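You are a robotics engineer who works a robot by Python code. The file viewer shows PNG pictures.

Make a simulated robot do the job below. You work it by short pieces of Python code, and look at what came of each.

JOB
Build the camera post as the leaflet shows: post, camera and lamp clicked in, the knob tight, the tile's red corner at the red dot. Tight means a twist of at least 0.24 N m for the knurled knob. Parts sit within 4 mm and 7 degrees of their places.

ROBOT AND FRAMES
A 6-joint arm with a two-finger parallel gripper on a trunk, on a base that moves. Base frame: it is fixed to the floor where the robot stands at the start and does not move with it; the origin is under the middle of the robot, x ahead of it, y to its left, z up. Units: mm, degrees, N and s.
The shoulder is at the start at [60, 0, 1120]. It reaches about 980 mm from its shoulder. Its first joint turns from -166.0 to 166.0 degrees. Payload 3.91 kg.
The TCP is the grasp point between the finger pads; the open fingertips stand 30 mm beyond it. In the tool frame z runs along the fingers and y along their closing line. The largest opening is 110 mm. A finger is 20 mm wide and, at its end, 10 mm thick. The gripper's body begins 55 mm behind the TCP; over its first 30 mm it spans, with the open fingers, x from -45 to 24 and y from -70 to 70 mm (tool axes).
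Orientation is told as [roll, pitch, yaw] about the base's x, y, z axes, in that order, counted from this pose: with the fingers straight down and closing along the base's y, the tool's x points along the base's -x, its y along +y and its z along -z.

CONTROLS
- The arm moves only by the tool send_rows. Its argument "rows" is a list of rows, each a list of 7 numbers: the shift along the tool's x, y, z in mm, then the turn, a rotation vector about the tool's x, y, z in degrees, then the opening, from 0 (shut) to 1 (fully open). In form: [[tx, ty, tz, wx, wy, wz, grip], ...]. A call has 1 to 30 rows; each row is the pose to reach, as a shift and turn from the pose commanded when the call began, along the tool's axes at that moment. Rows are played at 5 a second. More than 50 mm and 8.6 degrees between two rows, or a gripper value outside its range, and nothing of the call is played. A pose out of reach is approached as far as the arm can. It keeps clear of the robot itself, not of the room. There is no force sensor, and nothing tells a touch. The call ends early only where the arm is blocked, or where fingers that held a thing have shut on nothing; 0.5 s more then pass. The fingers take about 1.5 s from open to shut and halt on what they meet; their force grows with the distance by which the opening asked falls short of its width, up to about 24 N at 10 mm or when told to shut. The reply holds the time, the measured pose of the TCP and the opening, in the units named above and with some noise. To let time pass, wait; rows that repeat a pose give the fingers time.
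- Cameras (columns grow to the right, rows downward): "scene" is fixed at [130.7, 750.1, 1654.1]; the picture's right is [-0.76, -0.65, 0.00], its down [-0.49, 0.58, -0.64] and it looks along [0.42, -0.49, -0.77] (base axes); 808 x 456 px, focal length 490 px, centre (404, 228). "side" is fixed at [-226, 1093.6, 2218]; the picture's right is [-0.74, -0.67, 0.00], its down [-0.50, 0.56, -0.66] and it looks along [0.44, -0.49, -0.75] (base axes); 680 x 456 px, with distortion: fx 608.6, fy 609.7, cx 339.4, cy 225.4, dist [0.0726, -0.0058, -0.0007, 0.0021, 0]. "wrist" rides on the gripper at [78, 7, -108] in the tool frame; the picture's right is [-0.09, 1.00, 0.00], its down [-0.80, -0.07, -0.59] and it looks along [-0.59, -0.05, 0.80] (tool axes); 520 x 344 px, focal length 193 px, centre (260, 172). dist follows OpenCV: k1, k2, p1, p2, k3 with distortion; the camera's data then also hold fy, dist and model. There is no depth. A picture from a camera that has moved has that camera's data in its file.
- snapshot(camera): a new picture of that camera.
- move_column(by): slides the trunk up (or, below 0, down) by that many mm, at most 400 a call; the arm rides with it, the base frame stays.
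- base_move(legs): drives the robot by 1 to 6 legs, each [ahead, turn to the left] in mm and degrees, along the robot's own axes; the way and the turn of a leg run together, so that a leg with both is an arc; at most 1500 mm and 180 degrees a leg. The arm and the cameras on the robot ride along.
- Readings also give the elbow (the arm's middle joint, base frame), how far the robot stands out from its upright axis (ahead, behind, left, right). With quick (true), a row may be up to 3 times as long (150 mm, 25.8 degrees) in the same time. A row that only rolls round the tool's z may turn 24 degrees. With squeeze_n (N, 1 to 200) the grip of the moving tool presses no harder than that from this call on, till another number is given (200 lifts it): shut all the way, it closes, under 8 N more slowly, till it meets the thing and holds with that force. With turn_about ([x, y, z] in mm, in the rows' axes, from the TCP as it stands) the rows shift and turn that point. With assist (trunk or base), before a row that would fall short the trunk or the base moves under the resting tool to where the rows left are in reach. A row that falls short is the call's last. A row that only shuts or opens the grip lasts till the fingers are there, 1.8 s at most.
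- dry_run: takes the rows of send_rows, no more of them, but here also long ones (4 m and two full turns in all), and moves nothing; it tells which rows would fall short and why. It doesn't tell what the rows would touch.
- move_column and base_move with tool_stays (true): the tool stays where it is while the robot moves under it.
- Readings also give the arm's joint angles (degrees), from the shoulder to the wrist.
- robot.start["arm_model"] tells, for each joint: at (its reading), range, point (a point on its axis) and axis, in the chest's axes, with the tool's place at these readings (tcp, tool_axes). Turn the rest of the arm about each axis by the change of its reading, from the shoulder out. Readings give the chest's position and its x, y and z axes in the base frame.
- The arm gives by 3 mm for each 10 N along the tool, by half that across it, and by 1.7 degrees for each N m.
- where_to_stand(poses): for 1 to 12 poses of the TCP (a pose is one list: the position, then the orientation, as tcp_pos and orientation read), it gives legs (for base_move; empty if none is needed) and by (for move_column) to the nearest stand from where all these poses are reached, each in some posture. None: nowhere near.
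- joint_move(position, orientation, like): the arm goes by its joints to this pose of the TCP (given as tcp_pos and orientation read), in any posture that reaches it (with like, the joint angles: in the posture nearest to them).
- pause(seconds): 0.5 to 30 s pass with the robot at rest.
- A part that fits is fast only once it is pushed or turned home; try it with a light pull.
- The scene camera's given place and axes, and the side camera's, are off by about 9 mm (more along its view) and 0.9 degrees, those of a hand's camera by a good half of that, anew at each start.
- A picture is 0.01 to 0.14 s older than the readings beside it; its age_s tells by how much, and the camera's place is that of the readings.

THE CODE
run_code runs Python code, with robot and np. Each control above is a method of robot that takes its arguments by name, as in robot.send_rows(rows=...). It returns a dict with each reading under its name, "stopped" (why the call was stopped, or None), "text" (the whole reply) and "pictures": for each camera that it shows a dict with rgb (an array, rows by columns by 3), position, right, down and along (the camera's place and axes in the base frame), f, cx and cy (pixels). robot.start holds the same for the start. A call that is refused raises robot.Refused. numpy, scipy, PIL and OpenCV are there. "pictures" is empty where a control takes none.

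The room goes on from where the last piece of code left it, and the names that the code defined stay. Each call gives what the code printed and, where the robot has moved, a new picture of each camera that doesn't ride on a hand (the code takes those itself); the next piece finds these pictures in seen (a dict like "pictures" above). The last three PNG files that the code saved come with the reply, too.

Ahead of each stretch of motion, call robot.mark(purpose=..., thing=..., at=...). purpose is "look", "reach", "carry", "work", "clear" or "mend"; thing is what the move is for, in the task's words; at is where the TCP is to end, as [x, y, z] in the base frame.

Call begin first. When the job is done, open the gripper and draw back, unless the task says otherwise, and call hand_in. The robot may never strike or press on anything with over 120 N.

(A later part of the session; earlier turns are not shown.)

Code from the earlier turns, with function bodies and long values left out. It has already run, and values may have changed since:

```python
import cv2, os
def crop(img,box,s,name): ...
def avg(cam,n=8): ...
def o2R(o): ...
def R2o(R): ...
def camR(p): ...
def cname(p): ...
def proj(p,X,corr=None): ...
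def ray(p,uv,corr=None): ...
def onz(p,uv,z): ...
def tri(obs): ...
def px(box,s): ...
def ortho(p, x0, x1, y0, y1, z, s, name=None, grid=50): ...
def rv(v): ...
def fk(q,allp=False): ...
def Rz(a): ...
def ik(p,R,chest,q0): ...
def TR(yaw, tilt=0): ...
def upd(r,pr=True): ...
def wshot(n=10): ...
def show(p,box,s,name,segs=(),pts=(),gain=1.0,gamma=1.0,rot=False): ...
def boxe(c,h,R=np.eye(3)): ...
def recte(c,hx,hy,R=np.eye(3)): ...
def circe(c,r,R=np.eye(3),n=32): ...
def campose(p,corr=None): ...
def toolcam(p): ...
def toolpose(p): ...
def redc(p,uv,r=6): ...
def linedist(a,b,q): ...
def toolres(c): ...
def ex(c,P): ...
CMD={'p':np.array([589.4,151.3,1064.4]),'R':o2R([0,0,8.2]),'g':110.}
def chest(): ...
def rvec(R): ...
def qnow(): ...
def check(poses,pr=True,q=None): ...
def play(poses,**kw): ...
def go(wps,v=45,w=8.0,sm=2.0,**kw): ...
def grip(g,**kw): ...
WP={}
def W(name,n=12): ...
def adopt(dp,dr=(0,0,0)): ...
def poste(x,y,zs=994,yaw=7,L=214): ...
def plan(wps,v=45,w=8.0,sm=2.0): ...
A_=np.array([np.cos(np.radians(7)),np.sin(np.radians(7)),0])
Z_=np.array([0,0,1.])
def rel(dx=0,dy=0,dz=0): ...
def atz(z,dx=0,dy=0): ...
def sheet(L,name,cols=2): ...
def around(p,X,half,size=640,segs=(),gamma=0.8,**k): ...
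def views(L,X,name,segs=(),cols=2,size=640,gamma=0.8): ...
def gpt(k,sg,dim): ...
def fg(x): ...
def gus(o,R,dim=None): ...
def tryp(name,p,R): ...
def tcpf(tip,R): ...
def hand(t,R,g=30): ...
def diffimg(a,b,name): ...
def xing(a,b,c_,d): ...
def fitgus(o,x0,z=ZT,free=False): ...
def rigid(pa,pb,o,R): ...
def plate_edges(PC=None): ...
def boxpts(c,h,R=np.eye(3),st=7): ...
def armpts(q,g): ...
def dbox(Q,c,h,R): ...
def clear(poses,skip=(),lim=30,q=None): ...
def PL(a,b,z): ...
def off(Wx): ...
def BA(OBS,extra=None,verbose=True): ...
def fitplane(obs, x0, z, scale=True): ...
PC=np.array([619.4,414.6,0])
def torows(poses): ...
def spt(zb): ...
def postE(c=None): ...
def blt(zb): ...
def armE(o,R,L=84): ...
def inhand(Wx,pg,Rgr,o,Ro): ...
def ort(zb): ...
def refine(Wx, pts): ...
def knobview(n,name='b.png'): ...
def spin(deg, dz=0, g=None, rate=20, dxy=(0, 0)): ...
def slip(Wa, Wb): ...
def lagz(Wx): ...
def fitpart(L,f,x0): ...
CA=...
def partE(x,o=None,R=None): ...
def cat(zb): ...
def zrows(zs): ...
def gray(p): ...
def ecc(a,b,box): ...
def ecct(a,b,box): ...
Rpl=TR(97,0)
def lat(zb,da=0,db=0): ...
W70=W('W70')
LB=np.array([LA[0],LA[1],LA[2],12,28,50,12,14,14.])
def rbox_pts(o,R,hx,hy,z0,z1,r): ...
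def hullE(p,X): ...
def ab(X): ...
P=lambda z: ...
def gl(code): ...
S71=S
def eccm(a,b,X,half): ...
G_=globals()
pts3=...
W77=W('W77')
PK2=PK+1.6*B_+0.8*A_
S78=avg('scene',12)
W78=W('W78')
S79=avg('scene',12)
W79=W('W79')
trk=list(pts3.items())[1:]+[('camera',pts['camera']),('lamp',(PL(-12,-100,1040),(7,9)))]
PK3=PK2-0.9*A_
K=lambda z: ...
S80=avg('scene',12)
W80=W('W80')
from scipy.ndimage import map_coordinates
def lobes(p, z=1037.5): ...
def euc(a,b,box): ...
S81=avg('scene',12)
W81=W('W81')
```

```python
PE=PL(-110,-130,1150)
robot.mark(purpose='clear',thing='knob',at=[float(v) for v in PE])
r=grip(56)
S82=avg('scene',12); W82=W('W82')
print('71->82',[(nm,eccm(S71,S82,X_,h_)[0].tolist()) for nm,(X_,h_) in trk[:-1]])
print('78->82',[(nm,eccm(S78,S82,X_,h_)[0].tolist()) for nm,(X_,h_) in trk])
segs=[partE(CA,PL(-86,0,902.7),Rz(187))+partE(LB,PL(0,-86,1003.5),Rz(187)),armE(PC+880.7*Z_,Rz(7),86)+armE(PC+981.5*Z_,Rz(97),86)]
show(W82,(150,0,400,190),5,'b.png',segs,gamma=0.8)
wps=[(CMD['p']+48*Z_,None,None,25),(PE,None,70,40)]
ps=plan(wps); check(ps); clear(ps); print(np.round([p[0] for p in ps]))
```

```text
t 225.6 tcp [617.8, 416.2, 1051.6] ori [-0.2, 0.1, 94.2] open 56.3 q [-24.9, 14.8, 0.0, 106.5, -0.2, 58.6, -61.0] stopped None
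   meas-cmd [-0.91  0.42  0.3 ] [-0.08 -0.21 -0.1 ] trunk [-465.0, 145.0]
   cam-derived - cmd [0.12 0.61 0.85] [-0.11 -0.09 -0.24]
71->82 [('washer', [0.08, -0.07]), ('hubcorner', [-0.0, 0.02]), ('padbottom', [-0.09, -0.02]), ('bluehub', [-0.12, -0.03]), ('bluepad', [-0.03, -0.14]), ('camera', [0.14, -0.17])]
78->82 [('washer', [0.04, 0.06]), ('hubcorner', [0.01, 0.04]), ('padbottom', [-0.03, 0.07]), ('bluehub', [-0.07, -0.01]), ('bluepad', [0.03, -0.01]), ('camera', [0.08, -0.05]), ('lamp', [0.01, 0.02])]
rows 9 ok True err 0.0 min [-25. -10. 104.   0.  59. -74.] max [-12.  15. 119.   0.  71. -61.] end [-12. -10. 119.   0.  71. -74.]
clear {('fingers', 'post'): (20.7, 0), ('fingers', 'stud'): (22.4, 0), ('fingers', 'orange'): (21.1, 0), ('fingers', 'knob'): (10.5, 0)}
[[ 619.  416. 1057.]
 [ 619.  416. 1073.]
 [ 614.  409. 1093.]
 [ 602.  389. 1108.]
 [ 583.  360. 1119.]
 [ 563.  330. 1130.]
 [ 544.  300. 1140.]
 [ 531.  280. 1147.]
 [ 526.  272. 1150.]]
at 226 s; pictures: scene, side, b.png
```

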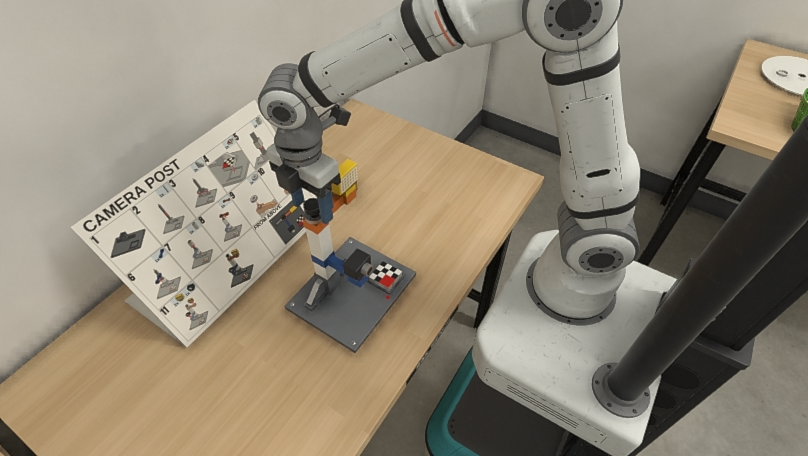

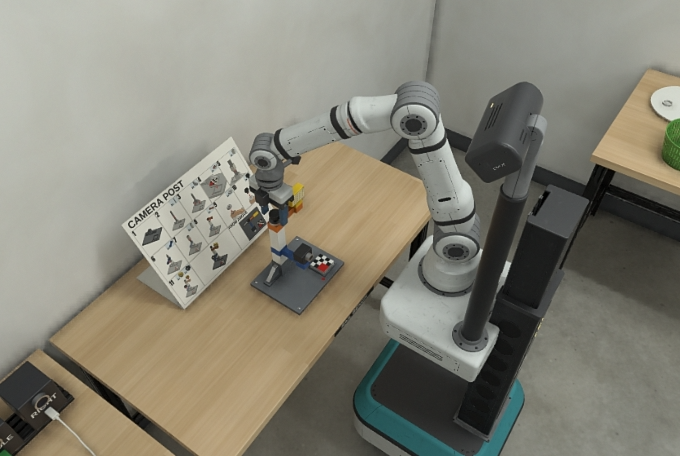

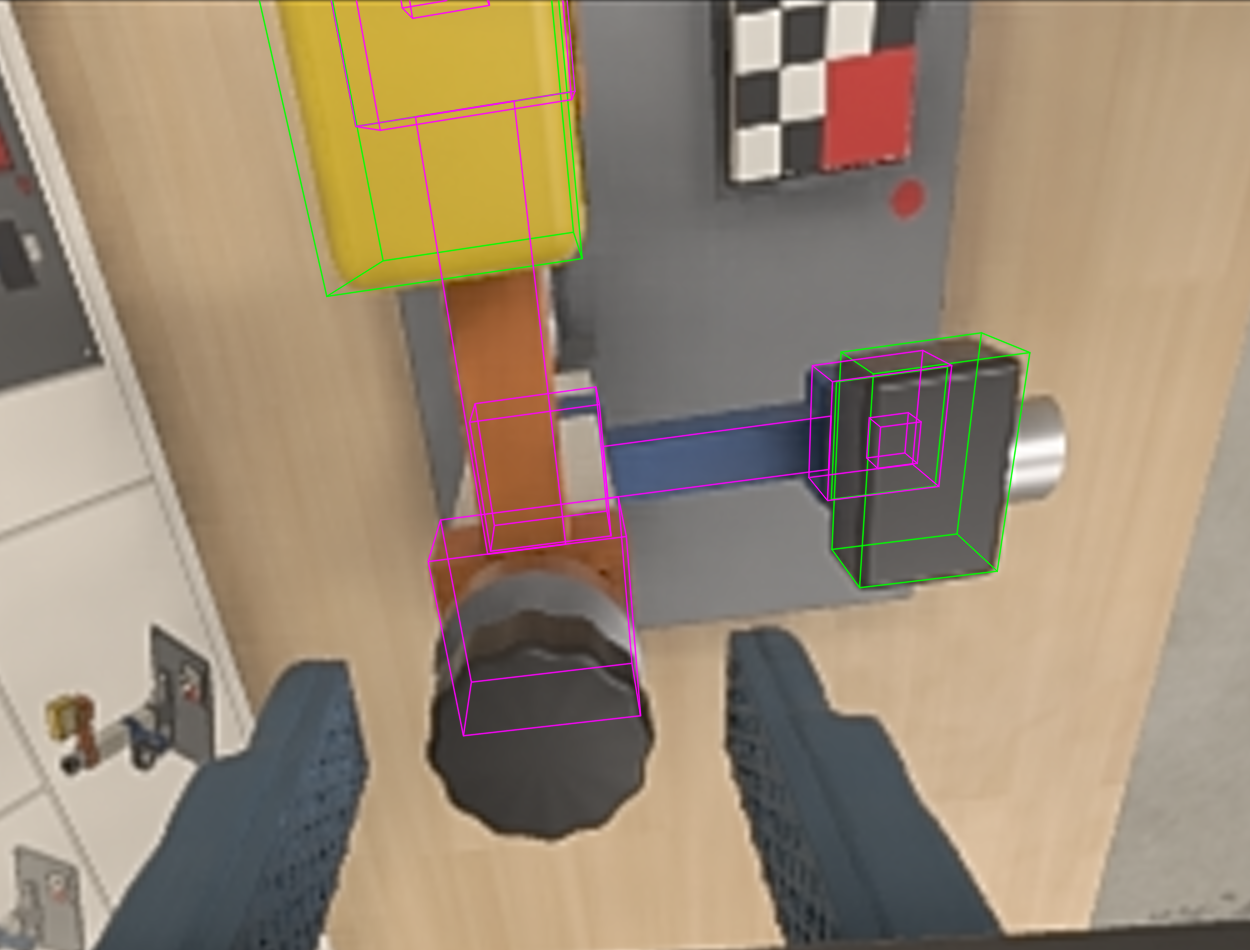

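```python
r=go([(CMD['p']+52*Z_,None,None,25),(PE,None,None,40)])
S83=avg('scene',14); D83=avg('side',14); W83=W('W83')
print('71->83',[(nm,eccm(S71,S83,X_,h_)[0].tolist()) for nm,(X_,h_) in list(pts3.items())])
views([(S83,105),(D83,80)],PL(-35,-10,910),'a.png',[],cols=2,size=900,gamma=0.75)
views([(S83,75)],PL(-35,-35,965),'b.png',segs,cols=1,size=1100,gamma=0.75)
show(W83,(0,0,520,344),2.6,'c.png',[],gamma=0.8);
```

```text
t 228.0 tcp [526.7, 272.1, 1148.8] ori [-0.1, 0.1, 94.2] open 56.3 q [-12.5, -10.4, 0.0, 119.7, -0.2, 70.6, -73.4] stopped None
   meas-cmd [ 0.64 -0.06 -1.2 ] [-0.09 -0.11 -0.1 ] trunk [-465.0, 145.0]
   cam-derived - cmd [ 0.32  0.86 -1.29] [-0.14 -0.21 -0.18]
71->83 [('knobtop', [-0.03, -0.03]), ('washer', [-0.55, -0.03]), ('hubcorner', [-0.09, -0.01]), ('padbottom', [-0.05, -0.05]), ('bluehub', [-0.1, -0.02]), ('bluepad', [0.01, -0.15])]
at 228 s; pictures: scene, side, a.png, b.png, c.png
```

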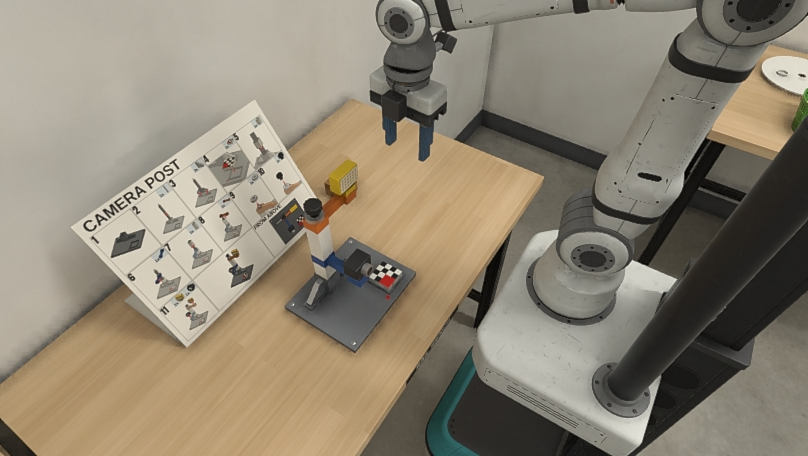

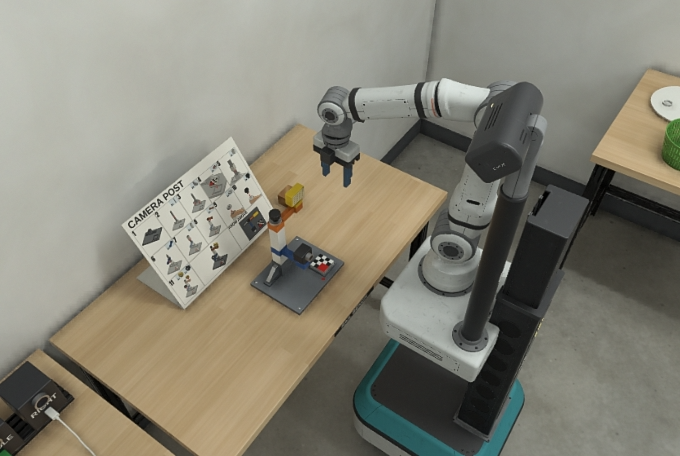

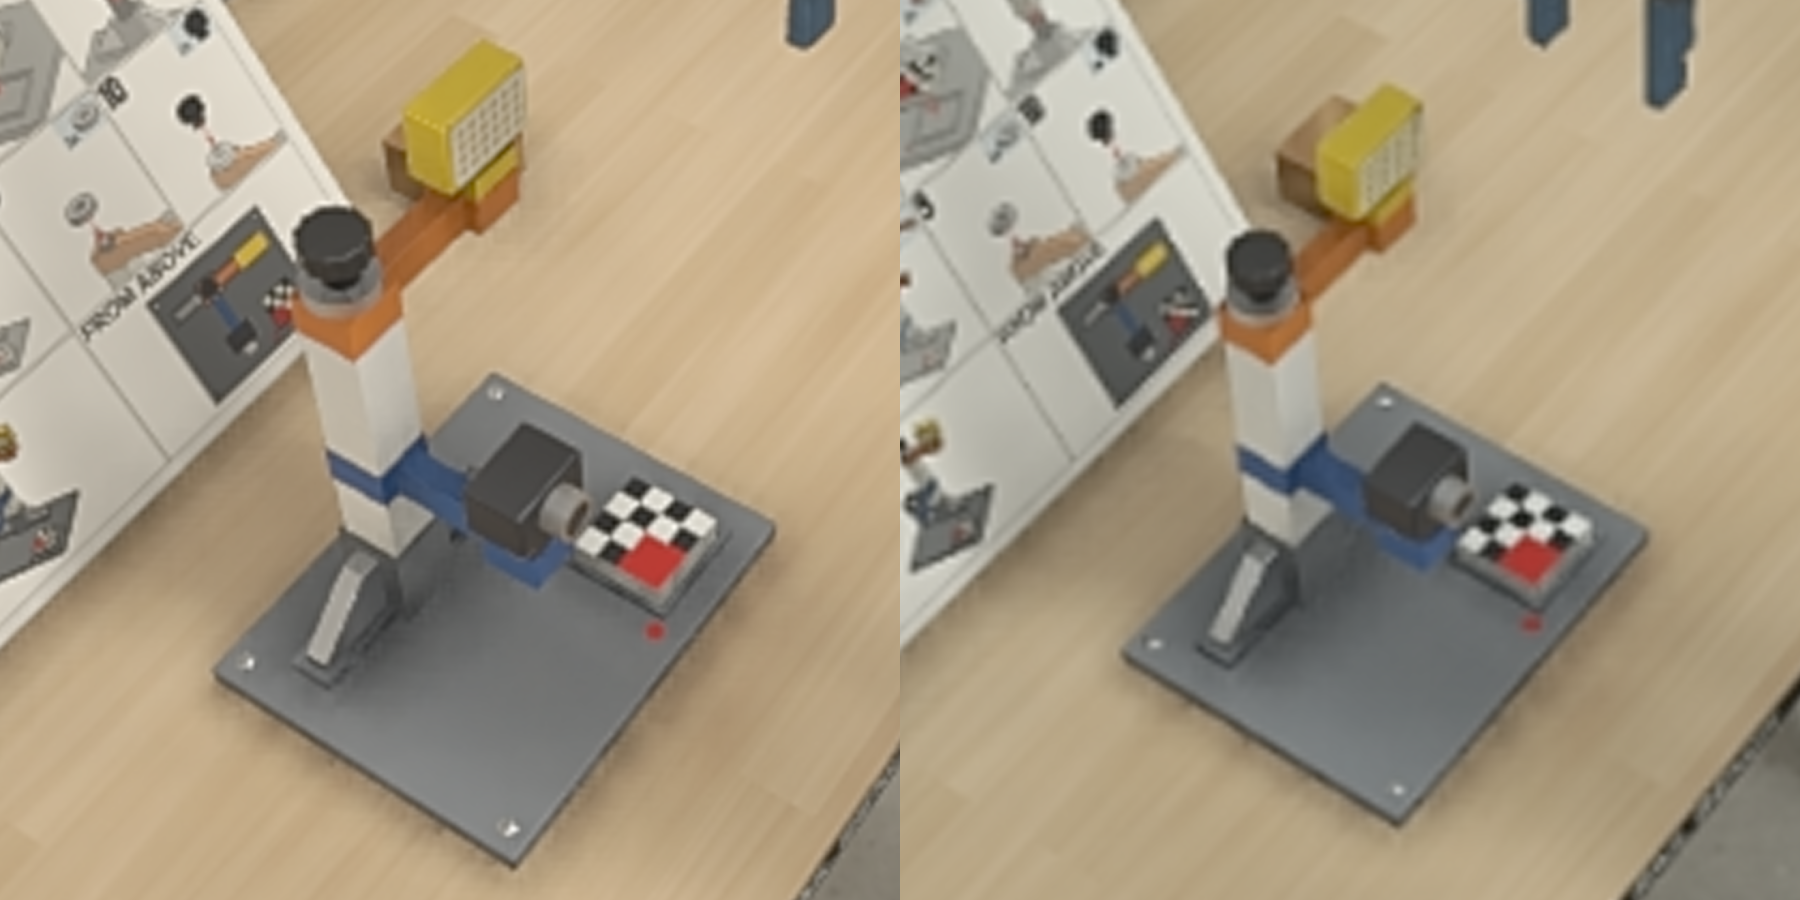

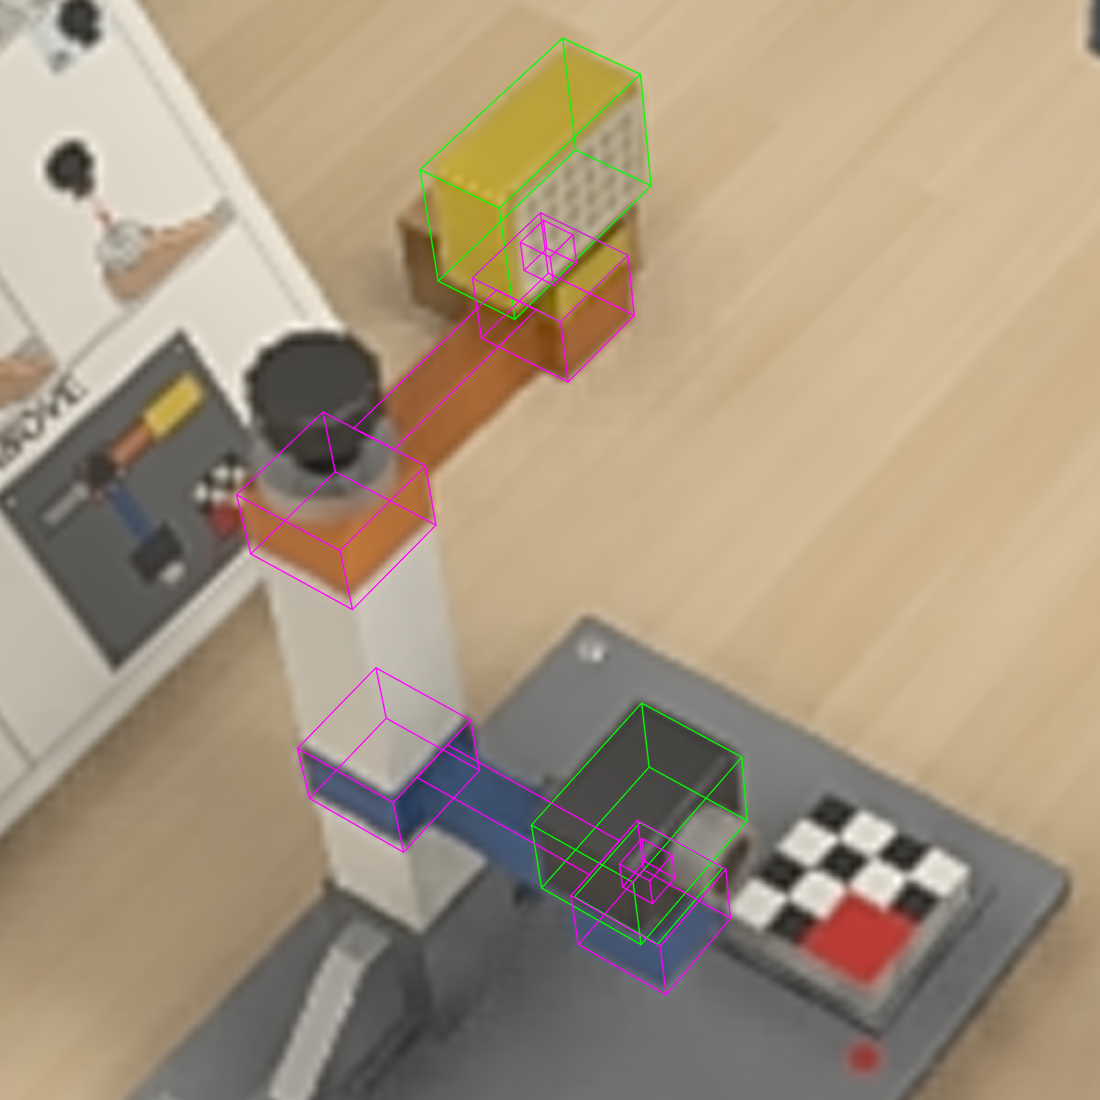

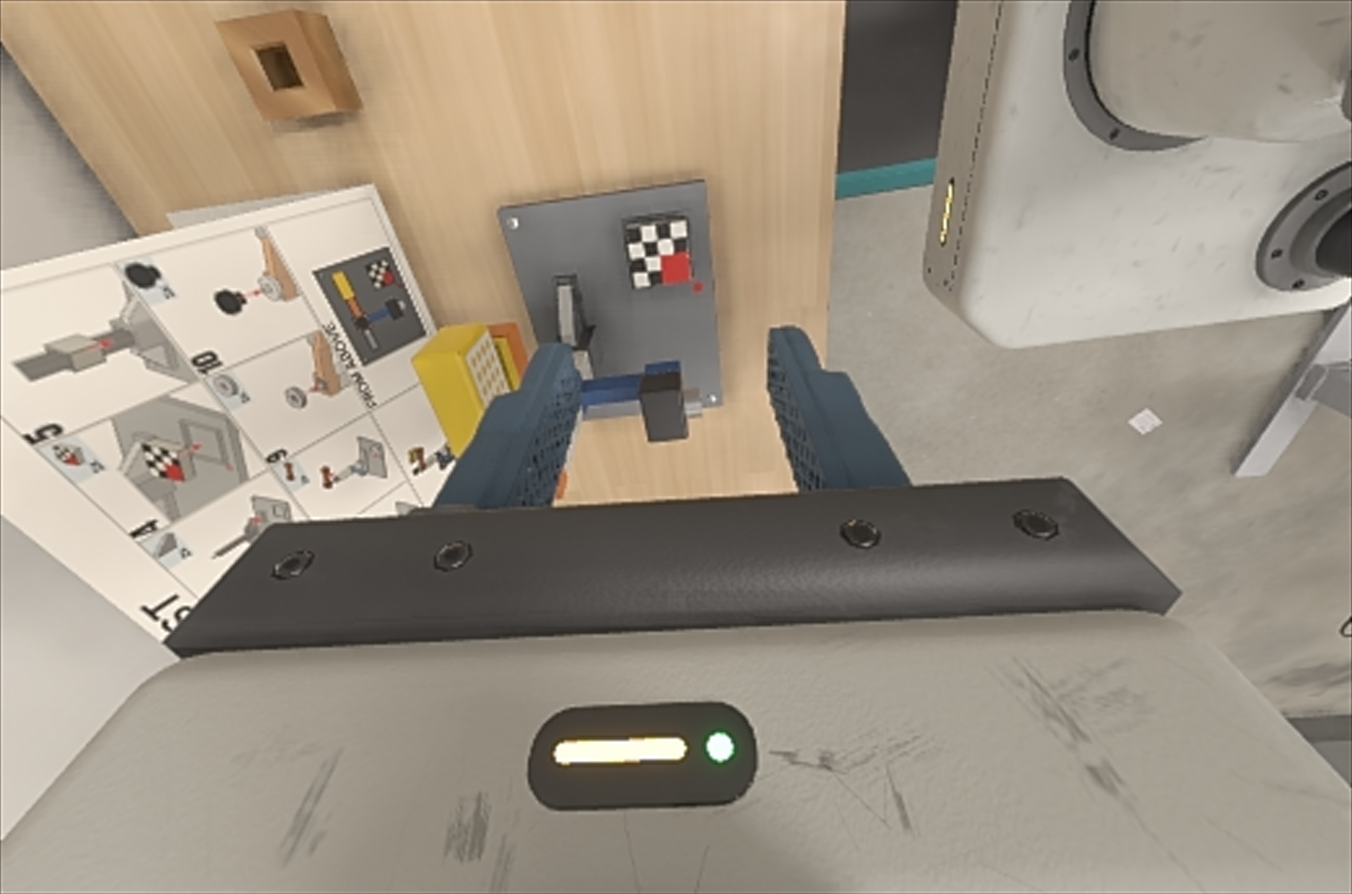

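```python
sheet([show(W70,(150,150,195,195),13,None,[],gamma=0.8),show(W82,(154,118,199,163),13,None,[],gamma=0.8),show(S83,(218,244,263,289),13,None,[],gamma=0.8),
       show(W83,(198,98,243,143),13,None,[],gamma=0.8),show(W83,(232,74,277,119),13,None,[],gamma=0.8),show(S83,(168,280,213,325),13,None,[],gamma=0.8)],'a.png',3)
```

```text
at 228 s; pictures: a.png
```

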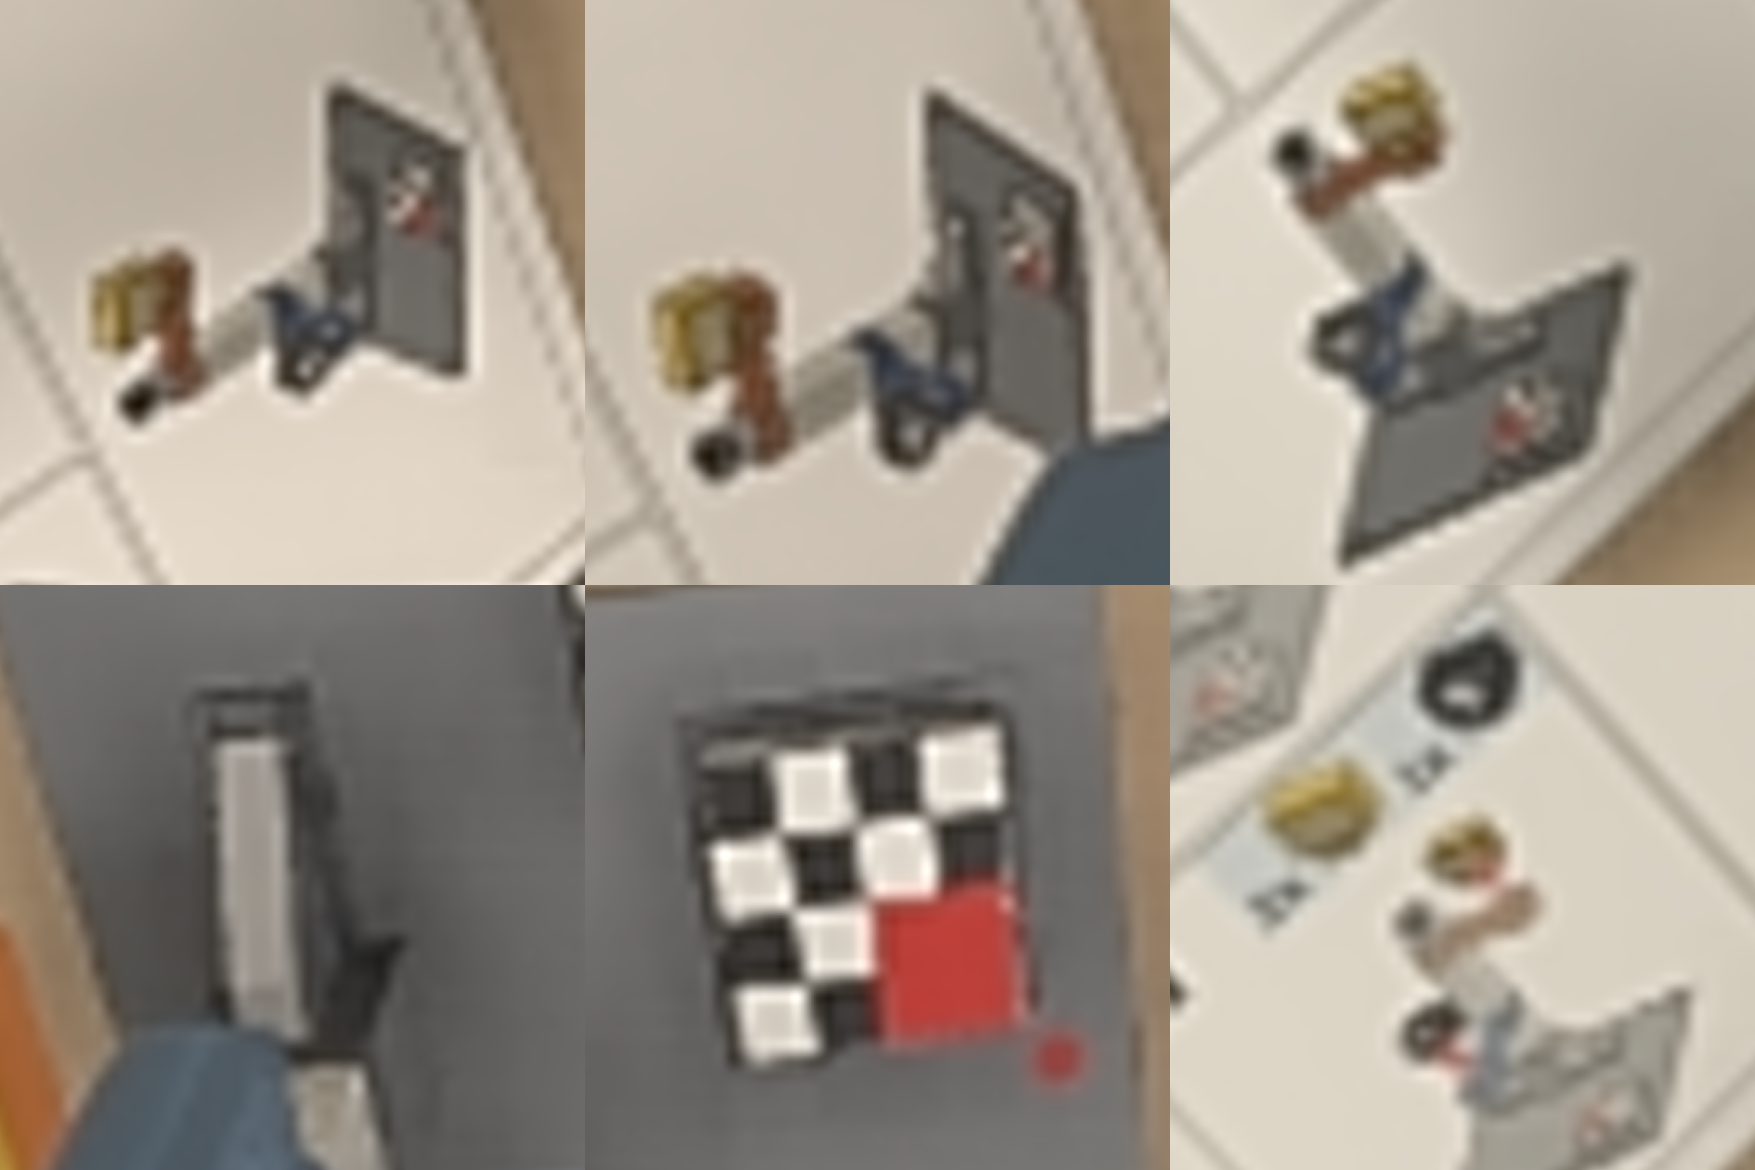

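Request:
hand_in()

```text
Handed in.
```

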